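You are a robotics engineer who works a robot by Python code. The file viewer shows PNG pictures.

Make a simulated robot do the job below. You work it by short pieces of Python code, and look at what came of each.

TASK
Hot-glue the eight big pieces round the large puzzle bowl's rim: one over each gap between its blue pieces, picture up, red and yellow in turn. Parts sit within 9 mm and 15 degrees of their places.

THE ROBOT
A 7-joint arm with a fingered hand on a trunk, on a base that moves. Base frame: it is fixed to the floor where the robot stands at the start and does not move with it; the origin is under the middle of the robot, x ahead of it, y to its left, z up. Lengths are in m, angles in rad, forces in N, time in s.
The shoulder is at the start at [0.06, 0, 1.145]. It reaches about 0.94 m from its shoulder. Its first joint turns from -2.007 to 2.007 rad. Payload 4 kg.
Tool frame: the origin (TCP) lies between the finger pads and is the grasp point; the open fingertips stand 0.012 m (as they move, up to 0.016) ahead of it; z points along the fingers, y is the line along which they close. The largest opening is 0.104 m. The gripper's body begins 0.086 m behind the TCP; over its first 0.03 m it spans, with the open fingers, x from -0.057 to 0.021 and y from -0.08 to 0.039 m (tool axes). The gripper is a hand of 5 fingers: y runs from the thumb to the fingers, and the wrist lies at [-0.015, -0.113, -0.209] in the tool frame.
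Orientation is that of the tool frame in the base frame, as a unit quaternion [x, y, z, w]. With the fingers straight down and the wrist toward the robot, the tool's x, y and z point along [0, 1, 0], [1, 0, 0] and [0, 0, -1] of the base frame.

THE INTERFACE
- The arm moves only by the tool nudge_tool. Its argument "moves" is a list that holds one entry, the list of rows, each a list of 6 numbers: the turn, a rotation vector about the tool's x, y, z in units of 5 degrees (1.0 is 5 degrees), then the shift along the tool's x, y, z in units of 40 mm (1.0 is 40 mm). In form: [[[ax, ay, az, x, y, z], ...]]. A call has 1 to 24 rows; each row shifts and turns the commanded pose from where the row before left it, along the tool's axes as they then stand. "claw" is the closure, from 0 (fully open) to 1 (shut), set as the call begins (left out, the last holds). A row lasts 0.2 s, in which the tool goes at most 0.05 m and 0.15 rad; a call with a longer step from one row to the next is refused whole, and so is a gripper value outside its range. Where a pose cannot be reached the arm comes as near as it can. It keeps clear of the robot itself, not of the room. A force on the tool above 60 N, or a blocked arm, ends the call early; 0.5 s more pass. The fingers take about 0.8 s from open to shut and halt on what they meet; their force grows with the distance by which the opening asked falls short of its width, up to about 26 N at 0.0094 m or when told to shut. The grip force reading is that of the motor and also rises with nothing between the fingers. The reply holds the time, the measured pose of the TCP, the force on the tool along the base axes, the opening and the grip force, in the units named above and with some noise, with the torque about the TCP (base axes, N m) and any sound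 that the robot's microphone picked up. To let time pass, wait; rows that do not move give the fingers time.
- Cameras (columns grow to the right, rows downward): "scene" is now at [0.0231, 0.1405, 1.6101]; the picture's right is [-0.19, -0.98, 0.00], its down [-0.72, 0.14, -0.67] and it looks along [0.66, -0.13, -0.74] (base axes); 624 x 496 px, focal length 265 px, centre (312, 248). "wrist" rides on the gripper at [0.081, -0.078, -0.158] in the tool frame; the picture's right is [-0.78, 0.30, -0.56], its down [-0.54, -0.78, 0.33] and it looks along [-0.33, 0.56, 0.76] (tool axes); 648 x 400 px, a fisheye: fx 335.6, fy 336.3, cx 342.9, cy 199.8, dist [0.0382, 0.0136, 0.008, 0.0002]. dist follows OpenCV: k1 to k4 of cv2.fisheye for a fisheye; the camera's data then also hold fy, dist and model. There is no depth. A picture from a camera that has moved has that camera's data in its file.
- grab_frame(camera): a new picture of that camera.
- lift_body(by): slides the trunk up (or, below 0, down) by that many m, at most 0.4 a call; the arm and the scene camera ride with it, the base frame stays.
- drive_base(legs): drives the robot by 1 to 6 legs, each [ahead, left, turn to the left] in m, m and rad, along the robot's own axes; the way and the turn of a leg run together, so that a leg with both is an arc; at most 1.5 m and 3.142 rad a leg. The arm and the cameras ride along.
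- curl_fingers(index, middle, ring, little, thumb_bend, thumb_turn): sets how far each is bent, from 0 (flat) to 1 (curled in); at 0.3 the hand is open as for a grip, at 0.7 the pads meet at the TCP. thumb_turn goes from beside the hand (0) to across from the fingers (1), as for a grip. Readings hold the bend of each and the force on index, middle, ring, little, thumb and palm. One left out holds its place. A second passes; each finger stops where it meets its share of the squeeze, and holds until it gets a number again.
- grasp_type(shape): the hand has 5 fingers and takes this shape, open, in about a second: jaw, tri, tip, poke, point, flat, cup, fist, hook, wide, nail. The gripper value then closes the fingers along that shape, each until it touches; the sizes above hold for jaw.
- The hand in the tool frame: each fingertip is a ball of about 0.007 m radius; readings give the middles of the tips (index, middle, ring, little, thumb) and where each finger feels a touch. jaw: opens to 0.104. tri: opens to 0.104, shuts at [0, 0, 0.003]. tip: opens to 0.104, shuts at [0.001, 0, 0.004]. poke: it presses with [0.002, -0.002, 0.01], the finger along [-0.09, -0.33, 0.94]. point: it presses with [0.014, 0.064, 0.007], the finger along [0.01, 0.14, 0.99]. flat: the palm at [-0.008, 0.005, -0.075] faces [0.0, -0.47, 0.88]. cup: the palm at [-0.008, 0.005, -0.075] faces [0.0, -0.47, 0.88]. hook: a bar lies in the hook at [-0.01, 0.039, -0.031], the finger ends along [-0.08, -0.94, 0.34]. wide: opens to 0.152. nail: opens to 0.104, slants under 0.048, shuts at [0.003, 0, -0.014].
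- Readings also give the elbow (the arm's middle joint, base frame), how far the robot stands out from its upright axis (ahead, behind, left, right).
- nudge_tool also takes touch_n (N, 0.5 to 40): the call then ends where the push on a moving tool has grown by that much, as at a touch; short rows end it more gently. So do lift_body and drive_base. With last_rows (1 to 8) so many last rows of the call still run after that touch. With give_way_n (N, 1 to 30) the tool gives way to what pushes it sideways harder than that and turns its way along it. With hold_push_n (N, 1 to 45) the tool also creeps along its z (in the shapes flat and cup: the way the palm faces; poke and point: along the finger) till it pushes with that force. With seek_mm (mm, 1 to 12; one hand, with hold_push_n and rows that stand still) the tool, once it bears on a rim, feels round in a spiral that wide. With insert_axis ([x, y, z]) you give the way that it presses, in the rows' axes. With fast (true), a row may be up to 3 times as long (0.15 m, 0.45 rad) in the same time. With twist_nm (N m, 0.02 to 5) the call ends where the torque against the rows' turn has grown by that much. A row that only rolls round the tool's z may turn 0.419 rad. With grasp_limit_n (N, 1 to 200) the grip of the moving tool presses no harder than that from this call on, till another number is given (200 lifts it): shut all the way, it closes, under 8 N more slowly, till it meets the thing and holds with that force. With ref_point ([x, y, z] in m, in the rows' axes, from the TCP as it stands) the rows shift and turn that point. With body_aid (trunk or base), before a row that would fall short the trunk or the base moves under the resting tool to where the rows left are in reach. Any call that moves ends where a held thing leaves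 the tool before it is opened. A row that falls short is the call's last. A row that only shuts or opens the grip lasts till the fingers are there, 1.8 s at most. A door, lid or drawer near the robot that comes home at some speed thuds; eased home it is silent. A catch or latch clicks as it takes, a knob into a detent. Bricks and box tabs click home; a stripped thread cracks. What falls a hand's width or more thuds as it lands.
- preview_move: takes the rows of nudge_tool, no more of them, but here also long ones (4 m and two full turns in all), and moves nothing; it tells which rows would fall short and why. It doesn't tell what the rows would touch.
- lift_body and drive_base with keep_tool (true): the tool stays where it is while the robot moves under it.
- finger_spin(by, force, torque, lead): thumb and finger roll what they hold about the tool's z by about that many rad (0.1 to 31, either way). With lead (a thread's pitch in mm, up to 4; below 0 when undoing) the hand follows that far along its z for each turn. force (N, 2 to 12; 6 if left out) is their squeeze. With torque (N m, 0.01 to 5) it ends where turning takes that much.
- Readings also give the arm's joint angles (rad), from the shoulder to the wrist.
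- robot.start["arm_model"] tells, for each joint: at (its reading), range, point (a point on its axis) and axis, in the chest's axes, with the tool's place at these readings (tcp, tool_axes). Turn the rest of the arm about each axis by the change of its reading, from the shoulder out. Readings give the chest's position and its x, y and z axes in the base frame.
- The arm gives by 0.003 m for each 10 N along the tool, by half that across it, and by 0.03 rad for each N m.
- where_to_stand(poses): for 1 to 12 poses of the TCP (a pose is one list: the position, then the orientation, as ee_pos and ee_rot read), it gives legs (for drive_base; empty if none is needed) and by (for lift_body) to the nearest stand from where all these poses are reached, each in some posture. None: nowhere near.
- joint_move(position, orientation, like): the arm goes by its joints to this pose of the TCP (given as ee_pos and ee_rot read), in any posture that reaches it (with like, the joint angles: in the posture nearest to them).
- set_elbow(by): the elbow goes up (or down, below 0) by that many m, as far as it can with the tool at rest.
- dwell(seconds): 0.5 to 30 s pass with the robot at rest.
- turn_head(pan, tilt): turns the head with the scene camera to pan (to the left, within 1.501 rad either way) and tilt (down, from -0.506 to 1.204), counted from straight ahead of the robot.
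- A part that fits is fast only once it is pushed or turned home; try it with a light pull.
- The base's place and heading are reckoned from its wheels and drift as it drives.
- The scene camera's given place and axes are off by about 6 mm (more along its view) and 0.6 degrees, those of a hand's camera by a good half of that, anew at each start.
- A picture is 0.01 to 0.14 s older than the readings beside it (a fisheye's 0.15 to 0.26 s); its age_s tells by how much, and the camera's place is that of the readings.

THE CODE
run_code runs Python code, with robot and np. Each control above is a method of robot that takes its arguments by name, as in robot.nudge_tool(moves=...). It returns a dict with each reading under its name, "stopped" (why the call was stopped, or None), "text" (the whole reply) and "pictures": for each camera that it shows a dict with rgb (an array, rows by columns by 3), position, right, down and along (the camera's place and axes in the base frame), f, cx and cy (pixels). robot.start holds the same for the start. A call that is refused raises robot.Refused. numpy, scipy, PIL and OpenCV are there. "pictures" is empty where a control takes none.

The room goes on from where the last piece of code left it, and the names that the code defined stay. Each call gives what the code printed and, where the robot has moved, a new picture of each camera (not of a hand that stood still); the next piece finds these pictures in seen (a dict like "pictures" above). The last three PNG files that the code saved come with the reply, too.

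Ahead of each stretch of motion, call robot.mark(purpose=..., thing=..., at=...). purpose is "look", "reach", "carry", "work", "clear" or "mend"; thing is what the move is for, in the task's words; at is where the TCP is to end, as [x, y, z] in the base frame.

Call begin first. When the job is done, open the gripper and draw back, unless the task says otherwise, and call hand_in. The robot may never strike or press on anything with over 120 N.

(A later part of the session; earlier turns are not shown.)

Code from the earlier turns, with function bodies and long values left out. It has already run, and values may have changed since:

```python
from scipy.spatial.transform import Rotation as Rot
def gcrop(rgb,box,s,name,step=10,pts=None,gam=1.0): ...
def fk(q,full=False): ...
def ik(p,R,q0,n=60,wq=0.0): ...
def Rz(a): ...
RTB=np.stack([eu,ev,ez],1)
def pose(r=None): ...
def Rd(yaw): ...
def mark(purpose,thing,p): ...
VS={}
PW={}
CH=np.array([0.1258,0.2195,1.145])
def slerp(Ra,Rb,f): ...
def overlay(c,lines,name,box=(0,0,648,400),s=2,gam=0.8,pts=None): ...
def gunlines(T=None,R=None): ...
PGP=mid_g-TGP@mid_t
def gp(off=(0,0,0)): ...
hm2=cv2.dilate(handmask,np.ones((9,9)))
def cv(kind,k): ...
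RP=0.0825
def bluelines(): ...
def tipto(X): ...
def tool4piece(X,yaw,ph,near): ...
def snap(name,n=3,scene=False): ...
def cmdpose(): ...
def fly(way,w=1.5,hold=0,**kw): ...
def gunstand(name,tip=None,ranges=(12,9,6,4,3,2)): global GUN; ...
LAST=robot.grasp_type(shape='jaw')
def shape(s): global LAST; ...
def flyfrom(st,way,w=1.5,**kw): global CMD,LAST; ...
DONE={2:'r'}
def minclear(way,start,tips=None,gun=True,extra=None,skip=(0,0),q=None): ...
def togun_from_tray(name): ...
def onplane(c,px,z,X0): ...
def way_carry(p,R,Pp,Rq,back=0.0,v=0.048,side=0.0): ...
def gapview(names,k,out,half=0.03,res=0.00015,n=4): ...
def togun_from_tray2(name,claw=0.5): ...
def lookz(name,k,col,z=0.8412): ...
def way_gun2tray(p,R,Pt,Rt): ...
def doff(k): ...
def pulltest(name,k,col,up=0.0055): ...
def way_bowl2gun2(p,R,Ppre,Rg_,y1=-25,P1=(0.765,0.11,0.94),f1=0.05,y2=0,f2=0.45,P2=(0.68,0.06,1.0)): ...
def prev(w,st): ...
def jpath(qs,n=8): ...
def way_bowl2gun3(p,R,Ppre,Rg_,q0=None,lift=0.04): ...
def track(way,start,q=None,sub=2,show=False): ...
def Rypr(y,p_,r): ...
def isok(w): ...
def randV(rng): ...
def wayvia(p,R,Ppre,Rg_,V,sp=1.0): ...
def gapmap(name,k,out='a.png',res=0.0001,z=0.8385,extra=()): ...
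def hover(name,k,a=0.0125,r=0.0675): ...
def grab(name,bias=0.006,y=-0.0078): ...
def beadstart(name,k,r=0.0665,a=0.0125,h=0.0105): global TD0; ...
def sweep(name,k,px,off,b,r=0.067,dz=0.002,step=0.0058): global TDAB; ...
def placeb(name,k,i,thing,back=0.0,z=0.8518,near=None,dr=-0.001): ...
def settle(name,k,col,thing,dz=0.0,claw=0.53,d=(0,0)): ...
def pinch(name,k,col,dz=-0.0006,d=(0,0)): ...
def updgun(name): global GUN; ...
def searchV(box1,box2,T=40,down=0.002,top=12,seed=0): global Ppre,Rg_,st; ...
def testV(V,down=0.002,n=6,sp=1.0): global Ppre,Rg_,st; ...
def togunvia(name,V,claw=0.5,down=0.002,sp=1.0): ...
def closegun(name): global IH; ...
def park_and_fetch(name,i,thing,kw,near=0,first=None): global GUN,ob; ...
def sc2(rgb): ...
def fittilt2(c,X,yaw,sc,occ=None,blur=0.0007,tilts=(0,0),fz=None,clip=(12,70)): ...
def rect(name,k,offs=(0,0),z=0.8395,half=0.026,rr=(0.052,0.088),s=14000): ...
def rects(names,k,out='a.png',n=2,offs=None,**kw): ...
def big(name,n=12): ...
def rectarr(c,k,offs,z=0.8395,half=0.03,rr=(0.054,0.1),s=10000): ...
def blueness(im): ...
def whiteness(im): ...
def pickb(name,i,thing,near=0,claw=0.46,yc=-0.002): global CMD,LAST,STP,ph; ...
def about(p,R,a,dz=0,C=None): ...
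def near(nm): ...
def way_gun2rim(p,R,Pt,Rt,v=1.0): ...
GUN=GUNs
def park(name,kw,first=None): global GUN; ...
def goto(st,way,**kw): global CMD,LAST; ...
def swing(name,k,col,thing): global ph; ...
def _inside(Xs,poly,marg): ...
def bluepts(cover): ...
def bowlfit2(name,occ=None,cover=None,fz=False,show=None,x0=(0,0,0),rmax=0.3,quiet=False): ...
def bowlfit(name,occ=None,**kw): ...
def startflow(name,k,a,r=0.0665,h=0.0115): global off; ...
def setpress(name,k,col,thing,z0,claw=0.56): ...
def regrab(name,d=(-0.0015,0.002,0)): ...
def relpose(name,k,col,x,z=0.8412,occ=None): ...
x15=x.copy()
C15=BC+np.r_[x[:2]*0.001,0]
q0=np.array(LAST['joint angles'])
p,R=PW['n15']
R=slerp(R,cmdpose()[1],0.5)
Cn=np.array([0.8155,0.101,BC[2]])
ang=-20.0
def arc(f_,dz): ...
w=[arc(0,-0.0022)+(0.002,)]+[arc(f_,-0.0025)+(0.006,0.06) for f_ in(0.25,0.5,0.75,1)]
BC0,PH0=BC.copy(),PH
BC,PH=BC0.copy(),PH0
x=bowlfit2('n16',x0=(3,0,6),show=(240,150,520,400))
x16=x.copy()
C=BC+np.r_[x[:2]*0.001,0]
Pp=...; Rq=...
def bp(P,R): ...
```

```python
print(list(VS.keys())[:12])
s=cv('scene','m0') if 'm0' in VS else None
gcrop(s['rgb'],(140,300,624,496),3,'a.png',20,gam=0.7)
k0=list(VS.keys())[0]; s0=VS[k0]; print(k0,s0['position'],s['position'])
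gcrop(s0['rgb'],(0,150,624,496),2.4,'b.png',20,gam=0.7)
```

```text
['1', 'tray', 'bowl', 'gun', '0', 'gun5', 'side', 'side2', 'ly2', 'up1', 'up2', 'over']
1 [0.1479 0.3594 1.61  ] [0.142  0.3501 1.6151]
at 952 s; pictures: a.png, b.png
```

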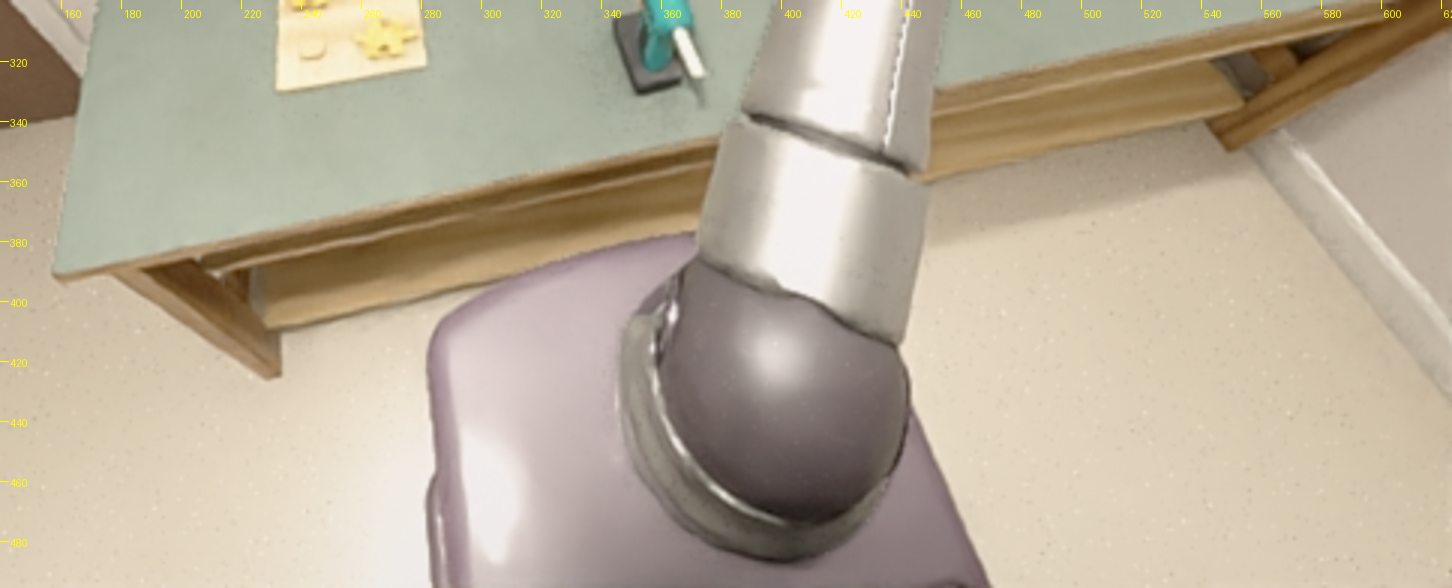

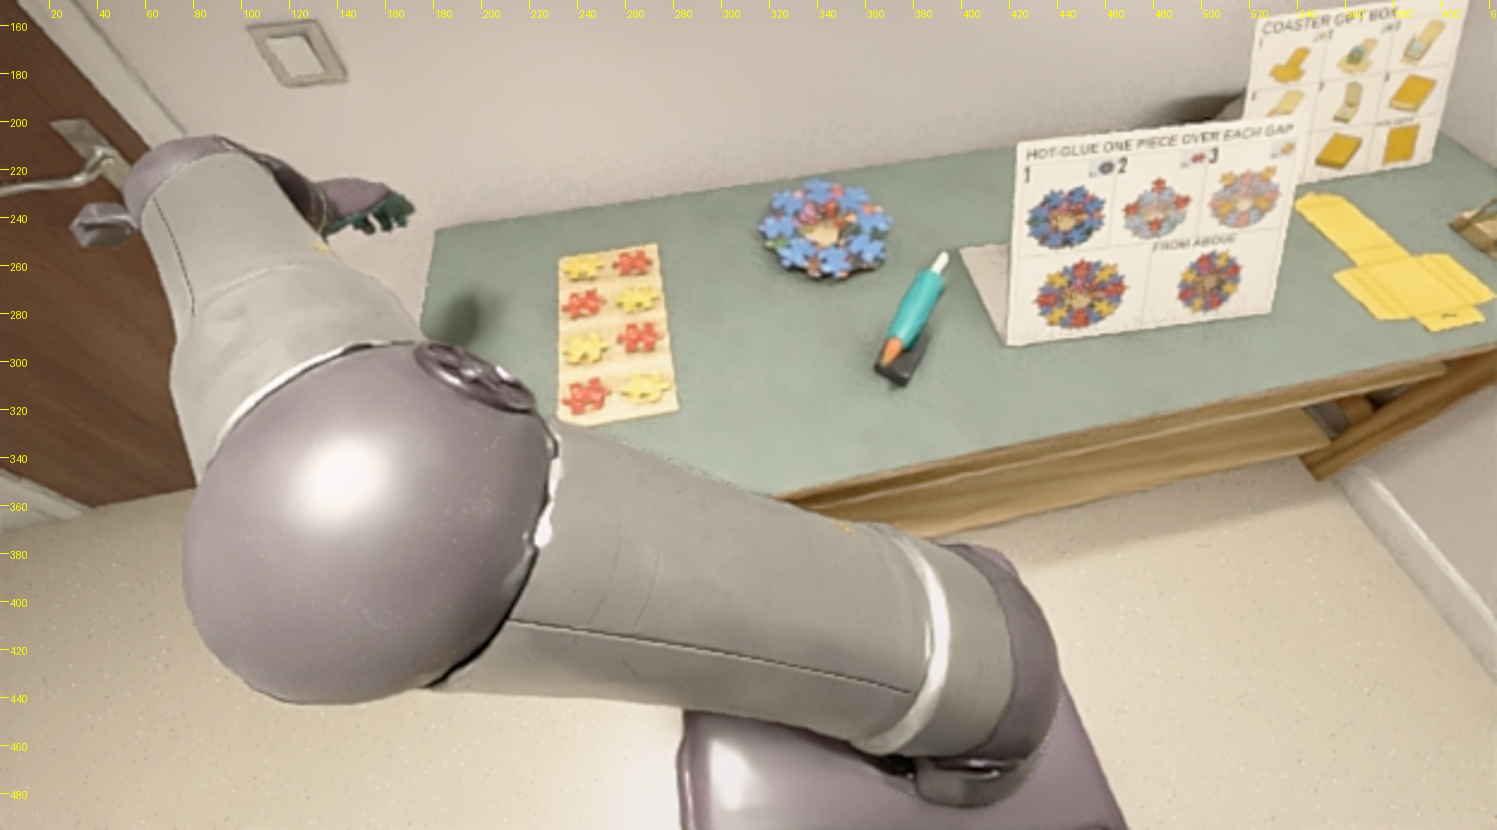

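```python
for px in [(232,425.5),(227,426),(549,350),(556,348)]: print('foot',px,onplane(s,np.array(px,float),0.0,np.array([0.45,0.5,0])).round(3))
for z in (0.1,0.15,0.2,0.25,0.3):
    print('shelf',z,[onplane(s,np.array(px,float),z,np.array([0.45,0.5,0]))[:2].round(3).tolist() for px in [(232,409),(300,394.5),(452,359),(553,336)]])
print('leg top',onplane(s,np.array((180,389.)),0.78,np.array([0.45,0.5,0])).round(3))
print(RTB.T@np.r_[LAST['robot x, y, heading'][:2],0], robot.start.get('stands out'))
print(robot.start['text'][:1500])
for P_ in (Pp,Pp+[-0.005,0,0],Pp+[-0.012,0.003,0]): print(robot.where_to_stand(poses=[bp(P_,Rq)])['text'])
```

```text
foot (232, 425.5) [0.437 0.722 0.   ]
foot (227, 426) [0.44  0.747 0.   ]
foot (549, 350) [ 0.465 -1.157  0.   ]
foot (556, 348) [ 0.467 -1.208  0.   ]
shelf 0.1 [[0.489, 0.7], [0.489, 0.357], [0.504, -0.5], [0.511, -1.15]]
shelf 0.15 [[0.478, 0.688], [0.478, 0.357], [0.492, -0.472], [0.499, -1.1]]
shelf 0.2 [[0.466, 0.677], [0.466, 0.357], [0.48, -0.444], [0.487, -1.051]]
shelf 0.25 [[0.455, 0.665], [0.455, 0.356], [0.468, -0.416], [0.475, -1.001]]
shelf 0.3 [[0.443, 0.654], [0.443, 0.356], [0.456, -0.388], [0.463, -0.952]]
leg top [0.413 0.69  0.78 ]
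[0.1225 0.2213 0.    ] [0.566, 0.276, 0.494, 0.276]
clock: 0.0
ee_pos: [0.4901, 0.4484, 1.1042]
ee_rot: [0.708, 0.706, 0.0, 0.001]
contact_force: [-0.2, -0.2, -0.1]
ft_torque: [0.02, 0.0, 0.02]
grip_width: 0.1039
grasp_force: 0.0
shape: jaw
bend: [0.3, 0.3, 0.3, 0.3, 0.3, 0.97]
finger forces: [0.1, 0.0, 0.0, 0.1, 0.1, 0.0]
fingertips: [[0.0054, 0.0582, 0.0028], [-0.0113, 0.0585, 0.0044], [-0.0283, 0.0589, 0.0], [-0.0424, 0.0572, -0.0194], [-0.0006, -0.0587, 0.0018]]
joint angles: [-1.391, 0.74, -0.768, 1.279, 0.005, 0.833, 0.881]
elbow: [0.1037, 0.2319, 1.4052]
trunk travel left (down, up): [-0.725, 0.265]
robot x, y, heading: [-0.0017, -0.0, 0.001]
stands out: [0.566, 0.276, 0.494, 0.276]
chest position: [0.001, 0.0031, 1.1453]
chest axes: [[1.0, 0.0, -0.0009], [0.0, 1.0, -0.0023], [0.0009, 0.0023, 1.0]]
head pan, tilt: [-0.194, 0.829]
legs: [[0.075, -0.225, 0.0]]
by: -0.1
legs: [[0.075, -0.225, 0.0]]
by: -0.1
legs: [[0.075, -0.225, 0.0]]
by: -0.1
at 952 s; pictures: scene, wrist
```

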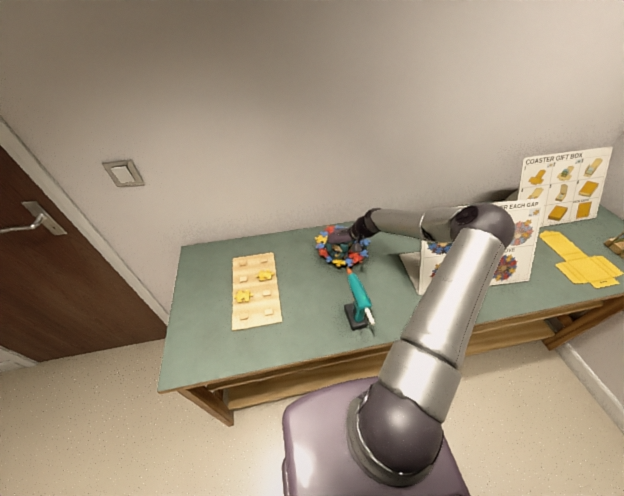

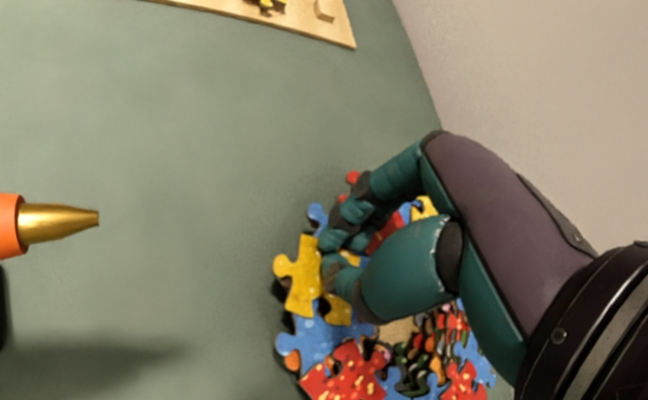

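```python
BC=BC+np.r_[x16[:2]*0.001,0]; PH=PH+x16[2]; print(BC,PH)
snap('o0',3,scene=True); updgun('o0'); print(GUN['tip'])
searchV([(0.74,0.8),(0.1,0.16),(0.92,0.99),(20,50),(-15,10),(-5,20)],[(0.66,0.73),(0.05,0.1),(0.97,1.02),(0,25),(-20,10),(20,50)],T=15,down=-0.003)
```

```text
[0.8184 0.1011 0.8383] 19.38048240579978
scene gun tip [0.6304 0.1471 0.9395] h 4.2 handle [0.5062 0.138 ] score 228.0
[0.6334 0.1481 0.9395]
351 tried 351 good
0.12 18 0.5 [[0.74, 0.12, 0.93, 31.4, -14.67, 15.69], [0.69, 0.07, 1.0, 21.25, -11.26, 28.03]] [ 1.6  1.5  0.8  1.6  0.4  1.1 -1.2]
0.12 18 0.5 [[0.75, 0.15, 0.93, 33.82, -11.77, 14.4], [0.71, 0.05, 0.98, 15.62, -7.32, 29.06]] [ 1.6  1.5  0.8  1.6  0.4  1.1 -1.2]
0.09 18 0.5 [[0.78, 0.13, 0.92, 45.26, -4.55, 4.81], [0.67, 0.06, 1.0, 14.22, -4.44, 38.39]] [ 1.6  1.5  0.7  1.6  0.4  1.2 -1.2]
0.09 18 0.5 [[0.76, 0.15, 0.93, 43.59, -10.28, 17.61], [0.67, 0.07, 0.99, 24.94, -9.22, 42.32]] [ 1.6  1.5  0.7  1.6  0.4  1.2 -1.2]
0.13 18 0.5 [[0.76, 0.1, 0.96, 46.07, -12.89, 5.17], [0.72, 0.09, 1.01, 17.77, -19.77, 33.07]] [ 1.6  1.5  0.8  1.6  0.4  1.1 -1.2]
0.12 18 0.5 [[0.75, 0.15, 0.97, 39.92, -13.9, 5.96], [0.68, 0.05, 0.98, 15.87, -10.53, 45.65]] [ 1.6  1.5  0.8  1.6  0.4  1.1 -1.2]
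0.1 18 0.6 [[0.78, 0.11, 0.95, 31.9, -9.95, 18.45], [0.67, 0.05, 0.99, 24.77, -12.06, 44.92]] [ 1.6  1.5  0.7  1.6  0.4  1.1 -1.2]
0.1 18 0.6 [[0.8, 0.14, 0.93, 48.21, -5.18, 10.71], [0.67, 0.08, 0.98, 16.37, -10.82, 49.9]] [ 1.6  1.5  0.7  1.6  0.4  1.1 -1.2]
0.09 18 0.6 [[0.78, 0.11, 0.95, 45.77, -3.29, 3.42], [0.68, 0.09, 0.99, 23.71, -10.63, 42.69]] [ 1.6  1.5  0.7  1.6  0.4  1.2 -1.2]
0.08 18 0.6 [[0.78, 0.14, 0.98, 39.32, -3.4, 7.91], [0.66, 0.09, 0.99, 20.83, -7.62, 40.45]] [ 1.6  1.5  0.7  1.6  0.4  1.2 -1.2]
0.1 18 0.6 [[0.76, 0.15, 0.92, 44.68, -4.62, 15.75], [0.66, 0.07, 0.97, 16.32, -11.78, 41.08]] [ 1.6  1.5  0.8  1.6  0.4  1.1 -1.2]
0.08 18 0.6 [[0.76, 0.15, 0.98, 45.04, -2.92, 8.97], [0.69, 0.07, 0.97, 20.04, -2.6, 36.36]] [ 1.6  1.5  0.7  1.6  0.4  1.2 -1.2]
at 952 s; pictures: none, as the robot has not moved
```

```python
V3=[(0.775,0.145,0.96,30,-5,10),(0.69,0.075,0.995,10,-6,38)]
testV(V3,down=-0.003)
Ppre,Rg_=gp((0.003,-0.07,0.02)); st=cmdpose(); w=wayvia(st[0]+[0,0,0.003],st[1],Ppre,Rg_,V3); w[0]=(w[0][0],w[0][1],0.004); minclear(w,st,skip=(2,0))
```

```text
[(0.775, 0.145, 0.96, 30, -5, 10), (0.69, 0.075, 0.995, 10, -6, 38)] [[0.8, 1.1, 0.6], [0.8, 1.1, 0.7], [0.8, 1.1, 0.6], [0.8, 1.1, 0.6], [0.8, 1.1, 0.7], [0.8, 1.1, 0.6]] True
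   rows 19 {'table': (57, 18), 'card': (53, 14), 'bowl': (31, 4), 'gun': (40, 18)} ik 0.0002 dq [0.5 0.4 0.2 0.2 0.3 0.6 0.5] q [ 1.59  1.52  0.76  1.58  0.39  1.15 -1.17]
   rows 18 {'table': (57, 17), 'card': (53, 13), 'bowl': (13, 2), 'gun': (40, 17)} ik 0.0002 dq [0.5 0.4 0.2 0.2 0.3 0.6 0.5] q [ 1.59  1.52  0.76  1.58  0.39  1.15 -1.17]
at 952 s; pictures: scene, wrist
```

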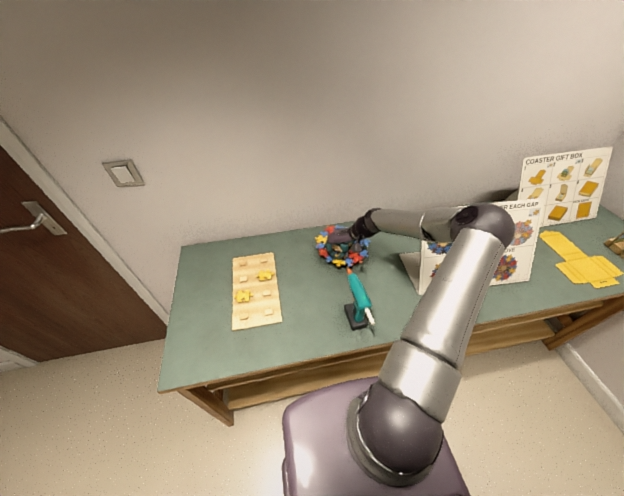

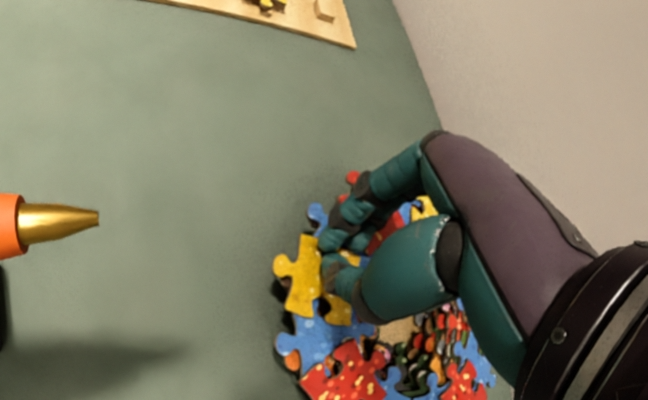

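```python
mark('reach','glue gun',Ppre)
fly(w,claw=0.82,grasp_limit_n=200)
if not LAST['stopped']:
    shape('jaw'); snap('o1',3,scene=True); gunstand('o1'); overlay(cv('W','o1'),gunlines()+bluelines(),'a.png'); print(GUN['tip'],LAST['fingertips'])
```

```text
t=956.9 stop=None p=[0.5124 0.0729 0.89  ] ypr=[  6.7 -10.7  74.7] F=[-0.4  0.3 -0.5] w=0.0197 gf=0.0 bend=[0.62, 0.62, 0.95, 0.96, 0.62, 1.0] ff=[0.0, 0.0, 0.0, 0.1, 0.0, 0.1]
   q=[1.587, 1.525, 0.757, 1.578, 0.38, 1.154, -1.168] elbow=[ 0.1783 -0.1304  1.1626] chest=[0.1248 0.2179 1.1476]
   err mm [-2.   1.1  0.5] deg [-0.02 -0.05  0.49]
   rows 18  took 5.1
t=957.8 stop=None p=[0.5135 0.0726 0.889 ] ypr=[  6.7 -10.7  74.7] F=[-0.3 -0.6  0. ] w=0.0947 gf=0.1 bend=[0.33, 0.31, 0.35, 0.4, 0.36, 0.98] ff=[0.0, 0.0, 0.0, 0.0, 0.1, 0.0]
   q=[1.585, 1.527, 0.757, 1.576, 0.38, 1.154, -1.168] elbow=[ 0.179  -0.1315  1.1635] chest=[0.1248 0.2179 1.1476]
track [0.6339 0.1496 0.9397] [3.2 0.  0. ] n 103 / 104 med 0.23 inl 0.98
[0.6339 0.1496 0.9395] [[0.0054, 0.0543, 0.0045], [-0.0103, 0.0584, 0.0032], [-0.0277, 0.052, 0.0002], [-0.0433, 0.048, -0.0154], [-0.0005, -0.0585, 0.001]]
at 958 s; pictures: scene, wrist, a.png
```

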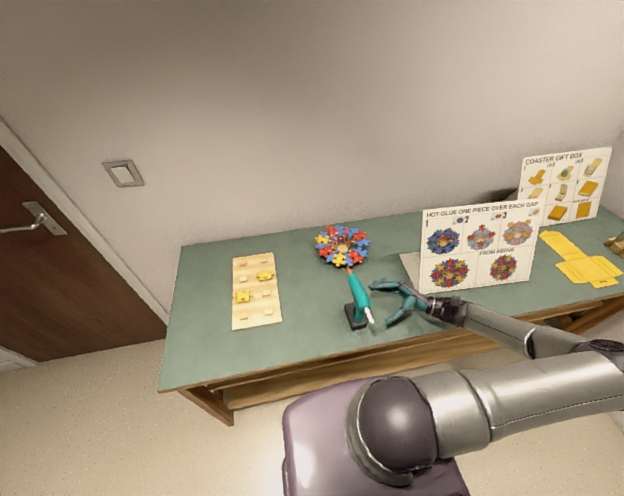

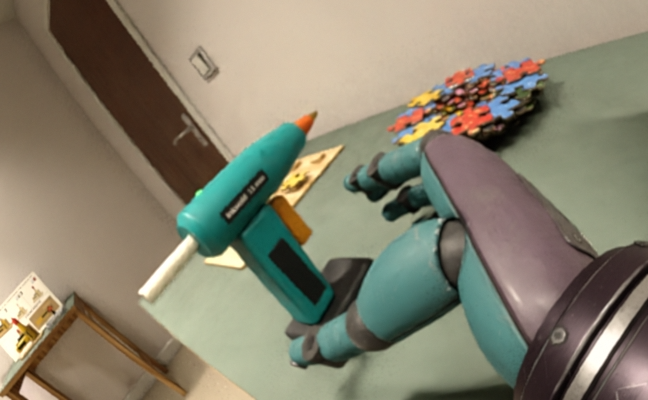

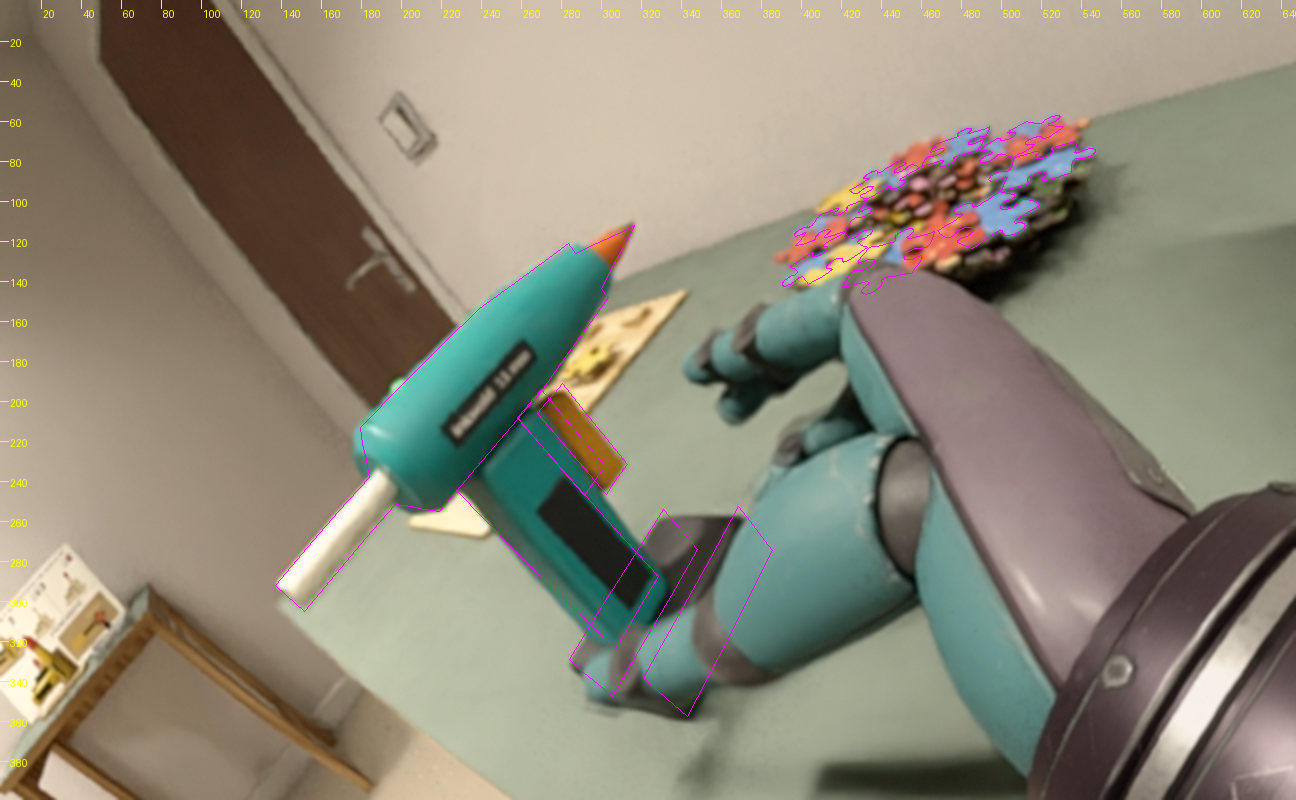

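```python
def grab(name,bias=0.001,y=-0.007,z=0.0022):
    Pg_,Rg_=gp((bias,y,z))
    mark('reach','glue gun',Pg_)
    fly([(gp((bias+0.0015,-0.035,0.01))[0],Rg_,0.02),(Pg_,Rg_,0.012)],claw=0)
    print('   offset',GUN['R'].T@(pose()[0]-GUN['tip'])-PGP)
    if LAST['stopped'] or max(LAST['finger forces'])>0.6: print('TOUCHED'); return False
    return closegun(name)
ok=grab('o2'); print(ok)
if ok: print(hover('o3',5,a=0.0135,r=0.0665))
```

```text
t=959.8 stop=None p=[0.5086 0.1368 0.8719] ypr=[  6.1 -10.7  74.9] F=[ 0.   0.6 -0.3] w=0.0966 gf=0.2 bend=[0.32, 0.3, 0.3, 0.31, 0.35, 0.97] ff=[0.1, 0.0, 0.0, 0.1, 0.1, 0.1]
   q=[1.593, 1.583, 0.747, 1.728, 0.386, 0.979, -1.257] elbow=[ 0.1761 -0.1341  1.143 ] chest=[0.1247 0.218  1.1476]
   err mm [-0.7  0.5  0.2] deg [ 0.16 -0.1   0.03]
   rows 6  took 2.0
   offset [ 0.0004 -0.0065  0.0024]
t=964.2 stop=None p=[0.509  0.1373 0.8706] ypr=[  6.1 -10.8  75. ] F=[-1.3  0.2  0.8] w=0.047 gf=7.6 bend=[0.39, 0.61, 0.54, 0.54, 0.55, 1.0] ff=[0.1, 4.4, 0.0, 0.0, 5.6, 0.0]
   q=[1.592, 1.585, 0.747, 1.724, 0.386, 0.981, -1.257] elbow=[ 0.1761 -0.1341  1.143 ] chest=[0.1245 0.2181 1.1477]
[[0.0052, 0.0457, 0.0061], [-0.0123, 0.0182, 0.0039], [-0.0263, 0.029, -0.0005], [-0.0431, 0.031, -0.0124], [0.0001, -0.0253, 0.0035]] [None, [-0.0105, 0.0123, 0.0045], None, None, [-0.0011, -0.0197, 0.0034]]
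track [0.6314 0.1467 0.9407] [ 2.9 -0.1  0.6] n 97 / 104 med 0.25 inl 0.97
   tip px [359.9  66.6]
fingers on gun [[-0.0787, 0.0045, -0.0565], [-0.1023, -0.0037, -0.0776], [-0.1474, -0.0033, -0.0737]]
False
at 964 s; pictures: scene, wrist
```

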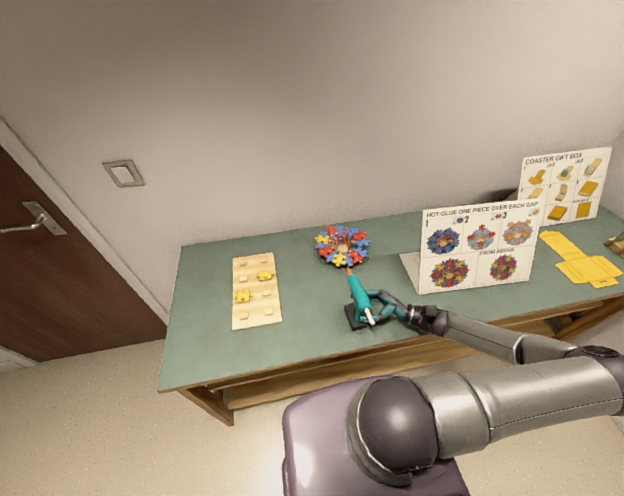

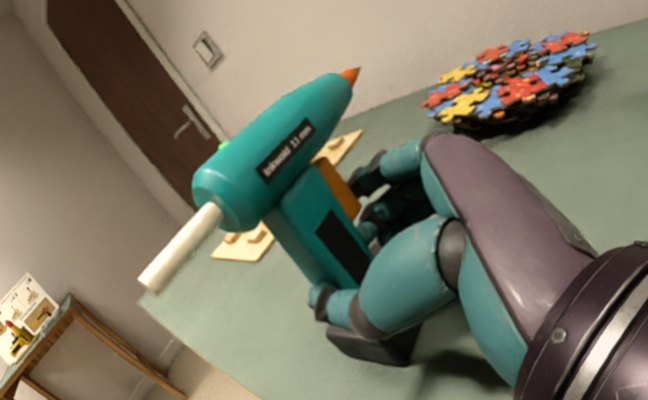

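```python
ok=regrab('o2b',d=(-0.002,-0.002,0.0003)); print(ok, LAST['finger forces'])
```

```text
t=966.1 stop=None p=[0.5072 0.1339 0.8717] ypr=[  6.2 -10.6  74.9] F=[-0.9  0.1 -0.4] w=0.0945 gf=0.1 bend=[0.34, 0.33, 0.33, 0.37, 0.33, 0.98] ff=[0.0, 0.1, 0.1, 0.0, 0.0, 0.0]
   q=[1.595, 1.58, 0.747, 1.724, 0.386, 0.986, -1.253] elbow=[ 0.1765 -0.1312  1.1422] chest=[0.1247 0.218  1.1476]
[[0.0066, 0.0541, 0.0042], [-0.0114, 0.0559, 0.004], [-0.0284, 0.0546, 0.0006], [-0.0417, 0.0515, -0.0165], [-0.0007, -0.0561, 0.0026]] None
track [0.6313 0.1467 0.9395] [3.3 0.  0. ] n 95 / 104 med 0.27 inl 0.99
   offset [ 0.0029 -0.007   0.002 ]
t=969.8 stop=None p=[0.5065 0.1352 0.8717] ypr=[  6.2 -10.6  74.9] F=[-0.1  0.7 -0.7] w=0.0421 gf=8.0 bend=[0.41, 0.6, 0.56, 0.56, 0.57, 1.0] ff=[4.4, 2.7, 0.0, 0.0, 6.4, 0.0]
   q=[1.597, 1.58, 0.745, 1.726, 0.386, 0.984, -1.253] elbow=[ 0.1752 -0.1302  1.144 ] chest=[0.1248 0.2181 1.1476]
[[0.0063, 0.0441, 0.0038], [-0.0111, 0.0199, 0.0041], [-0.0266, 0.0251, -0.0004], [-0.0437, 0.0282, -0.0119], [0.0003, -0.0252, 0.0022]] [[0.0073, 0.0388, 0.0044], [-0.009, 0.0146, 0.0048], None, None, [-0.0013, -0.02, 0.0024]]
track [0.6305 0.1473 0.9398] [ 3.6 -0.1  0.6] n 97 / 104 med 0.25 inl 0.97
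   tip px [356.9  67.7]
fingers on gun [[-0.0812, 0.0003, -0.0551], [-0.1017, -0.005, -0.0761], [-0.1481, -0.0059, -0.0729]]
True [4.4, 2.7, 0.0, 0.0, 6.4, 0.0]
at 970 s; pictures: scene, wrist
```

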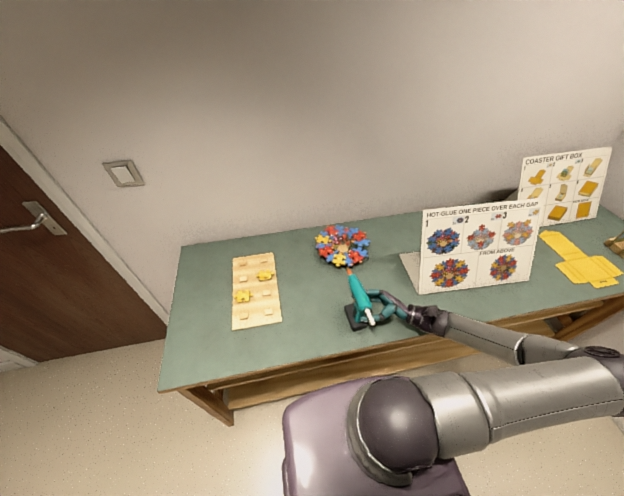

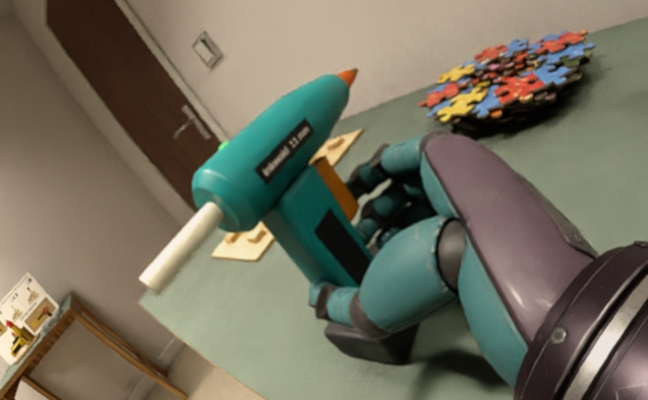

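```python
off=hover('o3',5,a=0.0135,r=0.0665); print(off); print(bowlfit2('o3',hm2))
```

```text
rows 20 {'table': (29, 3), 'bowl': (37, 17)} ik 0.0002 dq [0.3 0.3 0.3 0.1 1.4 0.5 0.7] q [ 1.36  1.36  1.02  1.88  1.99  0.21 -0.61]
t=975.1 stop=None p=[0.7397 0.0916 0.9738] ypr=[-17.   69.5 134.1] F=[-0.7  0.  -3.4] w=0.0406 gf=15.3 bend=[0.43, 0.6, 0.56, 0.56, 0.57, 1.0] ff=[6.9, 7.0, 0.1, 0.3, 10.4, 0.0]
   q=[1.344, 1.351, 1.004, 1.883, 1.974, 0.236, -0.583] elbow=[ 0.257  -0.1131  1.2256] chest=[0.1257 0.2179 1.1497]
   err mm [ 0.3  0.3 -0.7] deg [-0.19 -0.04 -0.15]
   rows 20  took 5.3
[[0.0062, 0.043, 0.004], [-0.0111, 0.0199, 0.0041], [-0.0266, 0.0251, -0.0004], [-0.0422, 0.0277, -0.0121], [0.0006, -0.0227, 0.0034]] [[0.0074, 0.0373, 0.004], [-0.01, 0.0157, 0.004], None, [-0.0483, 0.0275, -0.0115], [-0.0007, -0.0181, 0.0029]]
track [0.798  0.0317 0.8592] [ 2.4 76.3 71.9] n 92 / 104 med 0.28 inl 0.97
   tip px [349.7  65.3]
tip in gap [0.0714 0.0116 0.021 ]
fingers on gun [[-0.0837, 0.0004, -0.0561], [-0.104, -0.0036, -0.0762], [-0.1478, -0.0048, -0.0707]]
ring offsets []
o3 bowl dx,dy,dphi,dz [-0.05  1.48  0.22  0.  ] corr 0.92 n 3210
[-0.0481  1.4812  0.2217  0.    ]
o3 bowl dx,dy,dphi,dz [-0.05  1.48  0.22  0.  ] corr 0.92 n 3210
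[-0.0481  1.4812  0.2217  0.    ]
at 975 s; pictures: scene, wrist, a.png, b.png
```

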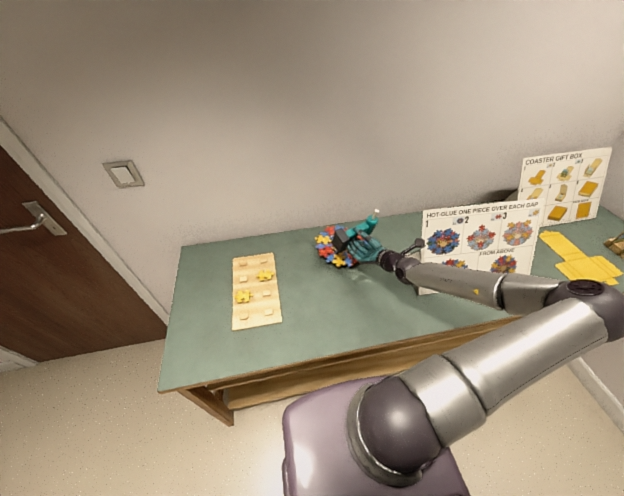

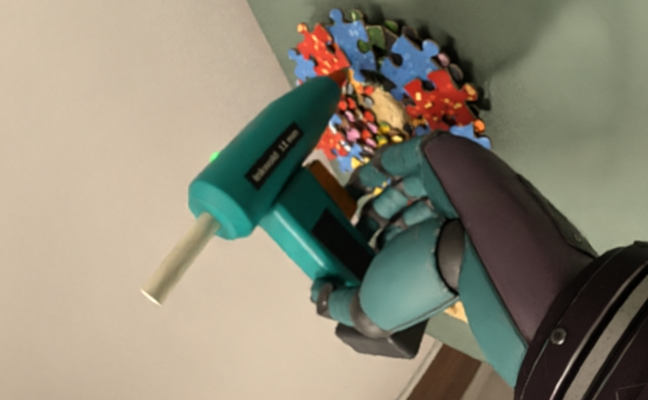

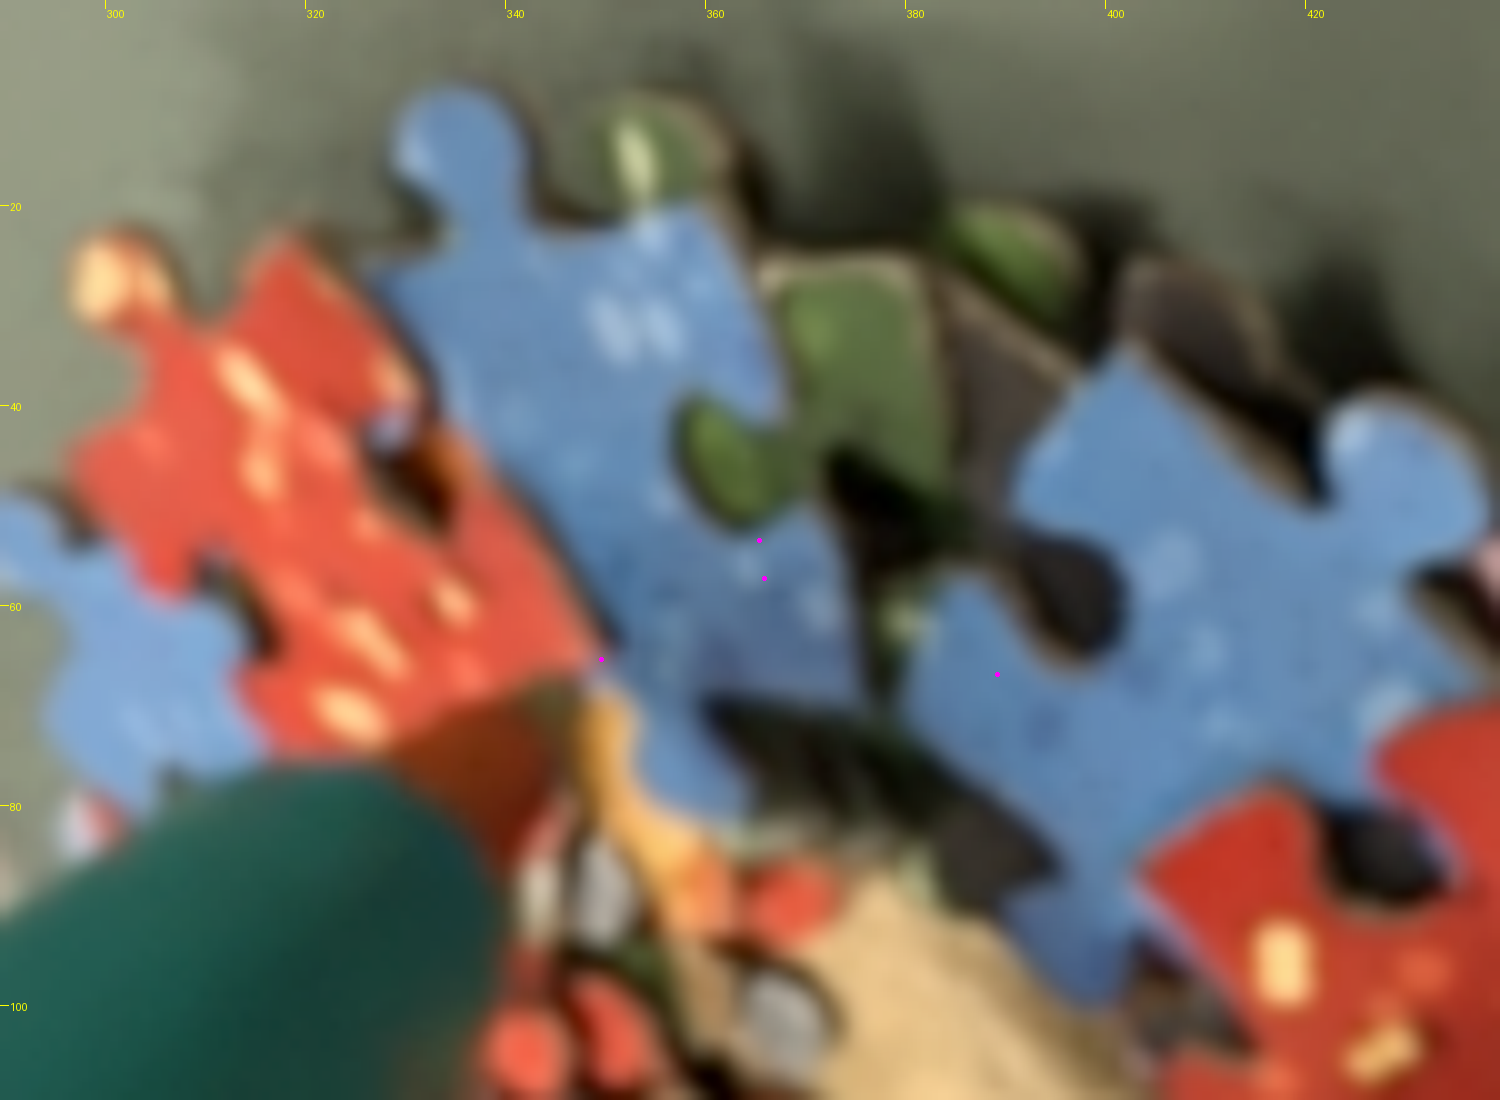

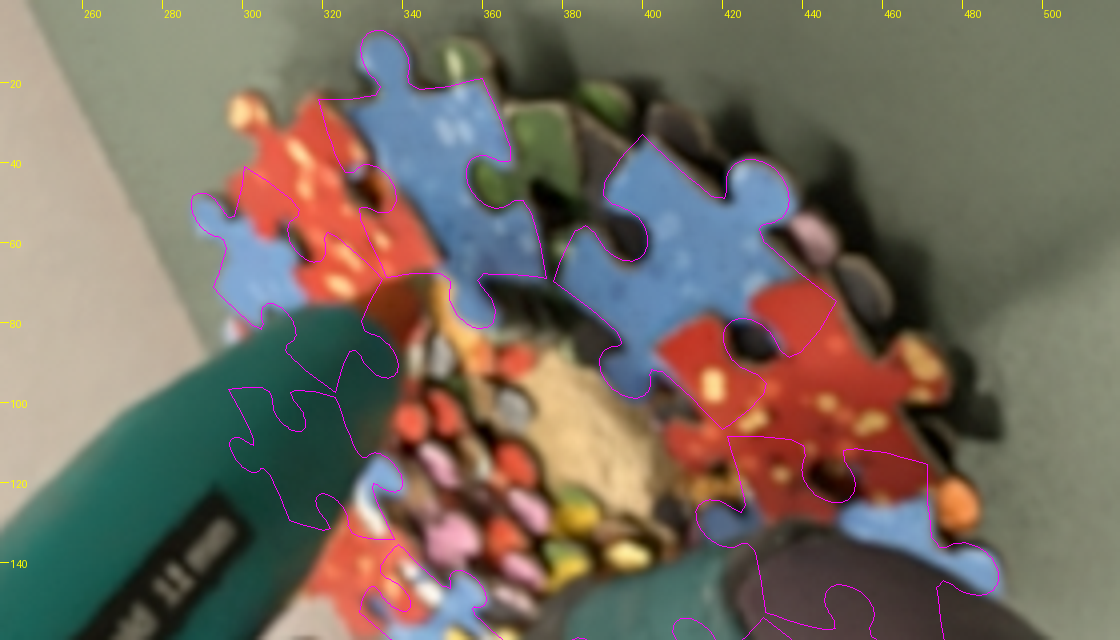

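```python
BC=BC+np.array([0,0.0007,0])
T,Rg=startflow('o4',5,0.0135)
```

```text
t=976.4 stop=None p=[0.7389 0.0936 0.9661] ypr=[-17.   69.5 134.1] F=[ 0.9 -0.2 -3.4] w=0.037 gf=26.1 bend=[0.44, 0.59, 0.56, 0.56, 0.6, 1.0] ff=[11.1, 12.3, 0.1, 0.2, 19.9, 0.1]
   q=[1.326, 1.358, 0.979, 1.88, 1.986, 0.26, -0.597] elbow=[ 0.2668 -0.1125  1.2224] chest=[0.1258 0.2178 1.1497]
   err mm [-0.3 -1.4  0.8] deg [0. 0. 0.]
[[0.0063, 0.0412, 0.0048], [-0.0115, 0.0211, 0.004], [-0.0266, 0.0251, -0.0005], [-0.0422, 0.0267, -0.0114], [-0.0004, -0.0207, 0.003]] [[0.0054, 0.0373, 0.0039], [-0.0102, 0.0174, 0.0042], None, None, [-0.0013, -0.0154, 0.0029]]
track [0.8004 0.0358 0.8487] [ 6.3 75.9 76. ] n 90 / 104 med 0.26 inl 0.96
   tip px [350.8  66.6]
tip in gap [0.0673 0.0122 0.0105]
fingers on gun [[-0.087, 0.0004, -0.0559], [-0.1041, -0.0042, -0.0762], [-0.1471, -0.0053, -0.0716]]
o4 bowl dx,dy,dphi,dz [ 1.84 -0.08  0.19  0.  ] corr 0.89 n 3187
dab would land [0.065  0.0152]
t=977.5 stop=None p=[0.739  0.0939 0.9657] ypr=[-17.   69.5 134.1] F=[ 0.1  0.  -3.6] w=0.0449 gf=18.9 bend=[0.43, 0.53, 0.56, 0.57, 0.6, 1.0] ff=[13.8, 7.0, 0.0, 0.0, 17.4, 0.1]
   q=[1.325, 1.358, 0.977, 1.88, 1.988, 0.262, -0.599] elbow=[ 0.2668 -0.1125  1.2224] chest=[0.1258 0.2178 1.1497]
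   tips [[0.0057, 0.0421, 0.0038], [-0.0132, 0.0254, 0.0092], [-0.0266, 0.0251, -0.0005], [-0.0422, 0.0267, -0.0114], [0.0002, -0.0179, 0.0017]] touch [[0.0068, 0.0374, 0.0037], [-0.012, 0.0205, 0.0088], None, None, [-0.001, -0.0133, 0.002]]
[[0.0057, 0.0421, 0.0038], [-0.0132, 0.0254, 0.0092], [-0.0266, 0.0251, -0.0005], [-0.0422, 0.0267, -0.0114], [0.0002, -0.0179, 0.0017]] [[0.0068, 0.0374, 0.0037], [-0.012, 0.0205, 0.0088], None, None, [-0.001, -0.0133, 0.002]]
track [0.8016 0.0331 0.8479] [ 3.5 72.6 78.9] n 84 / 104 med 0.25 inl 0.98
   tip px [348.7  63.1]
tip in gap [0.0692 0.0145 0.0097]
fingers on gun [[-0.0881, -0.0016, -0.0571], [-0.1022, -0.0016, -0.0787], [-0.147, -0.0055, -0.0693]]
dab would land [0.067  0.0174]
o4f bowl dx,dy,dphi,dz [ 0.68 -0.23  0.46  0.  ] corr 0.87 n 3186
at 977 s; pictures: scene, wrist, a.png, b.png
```

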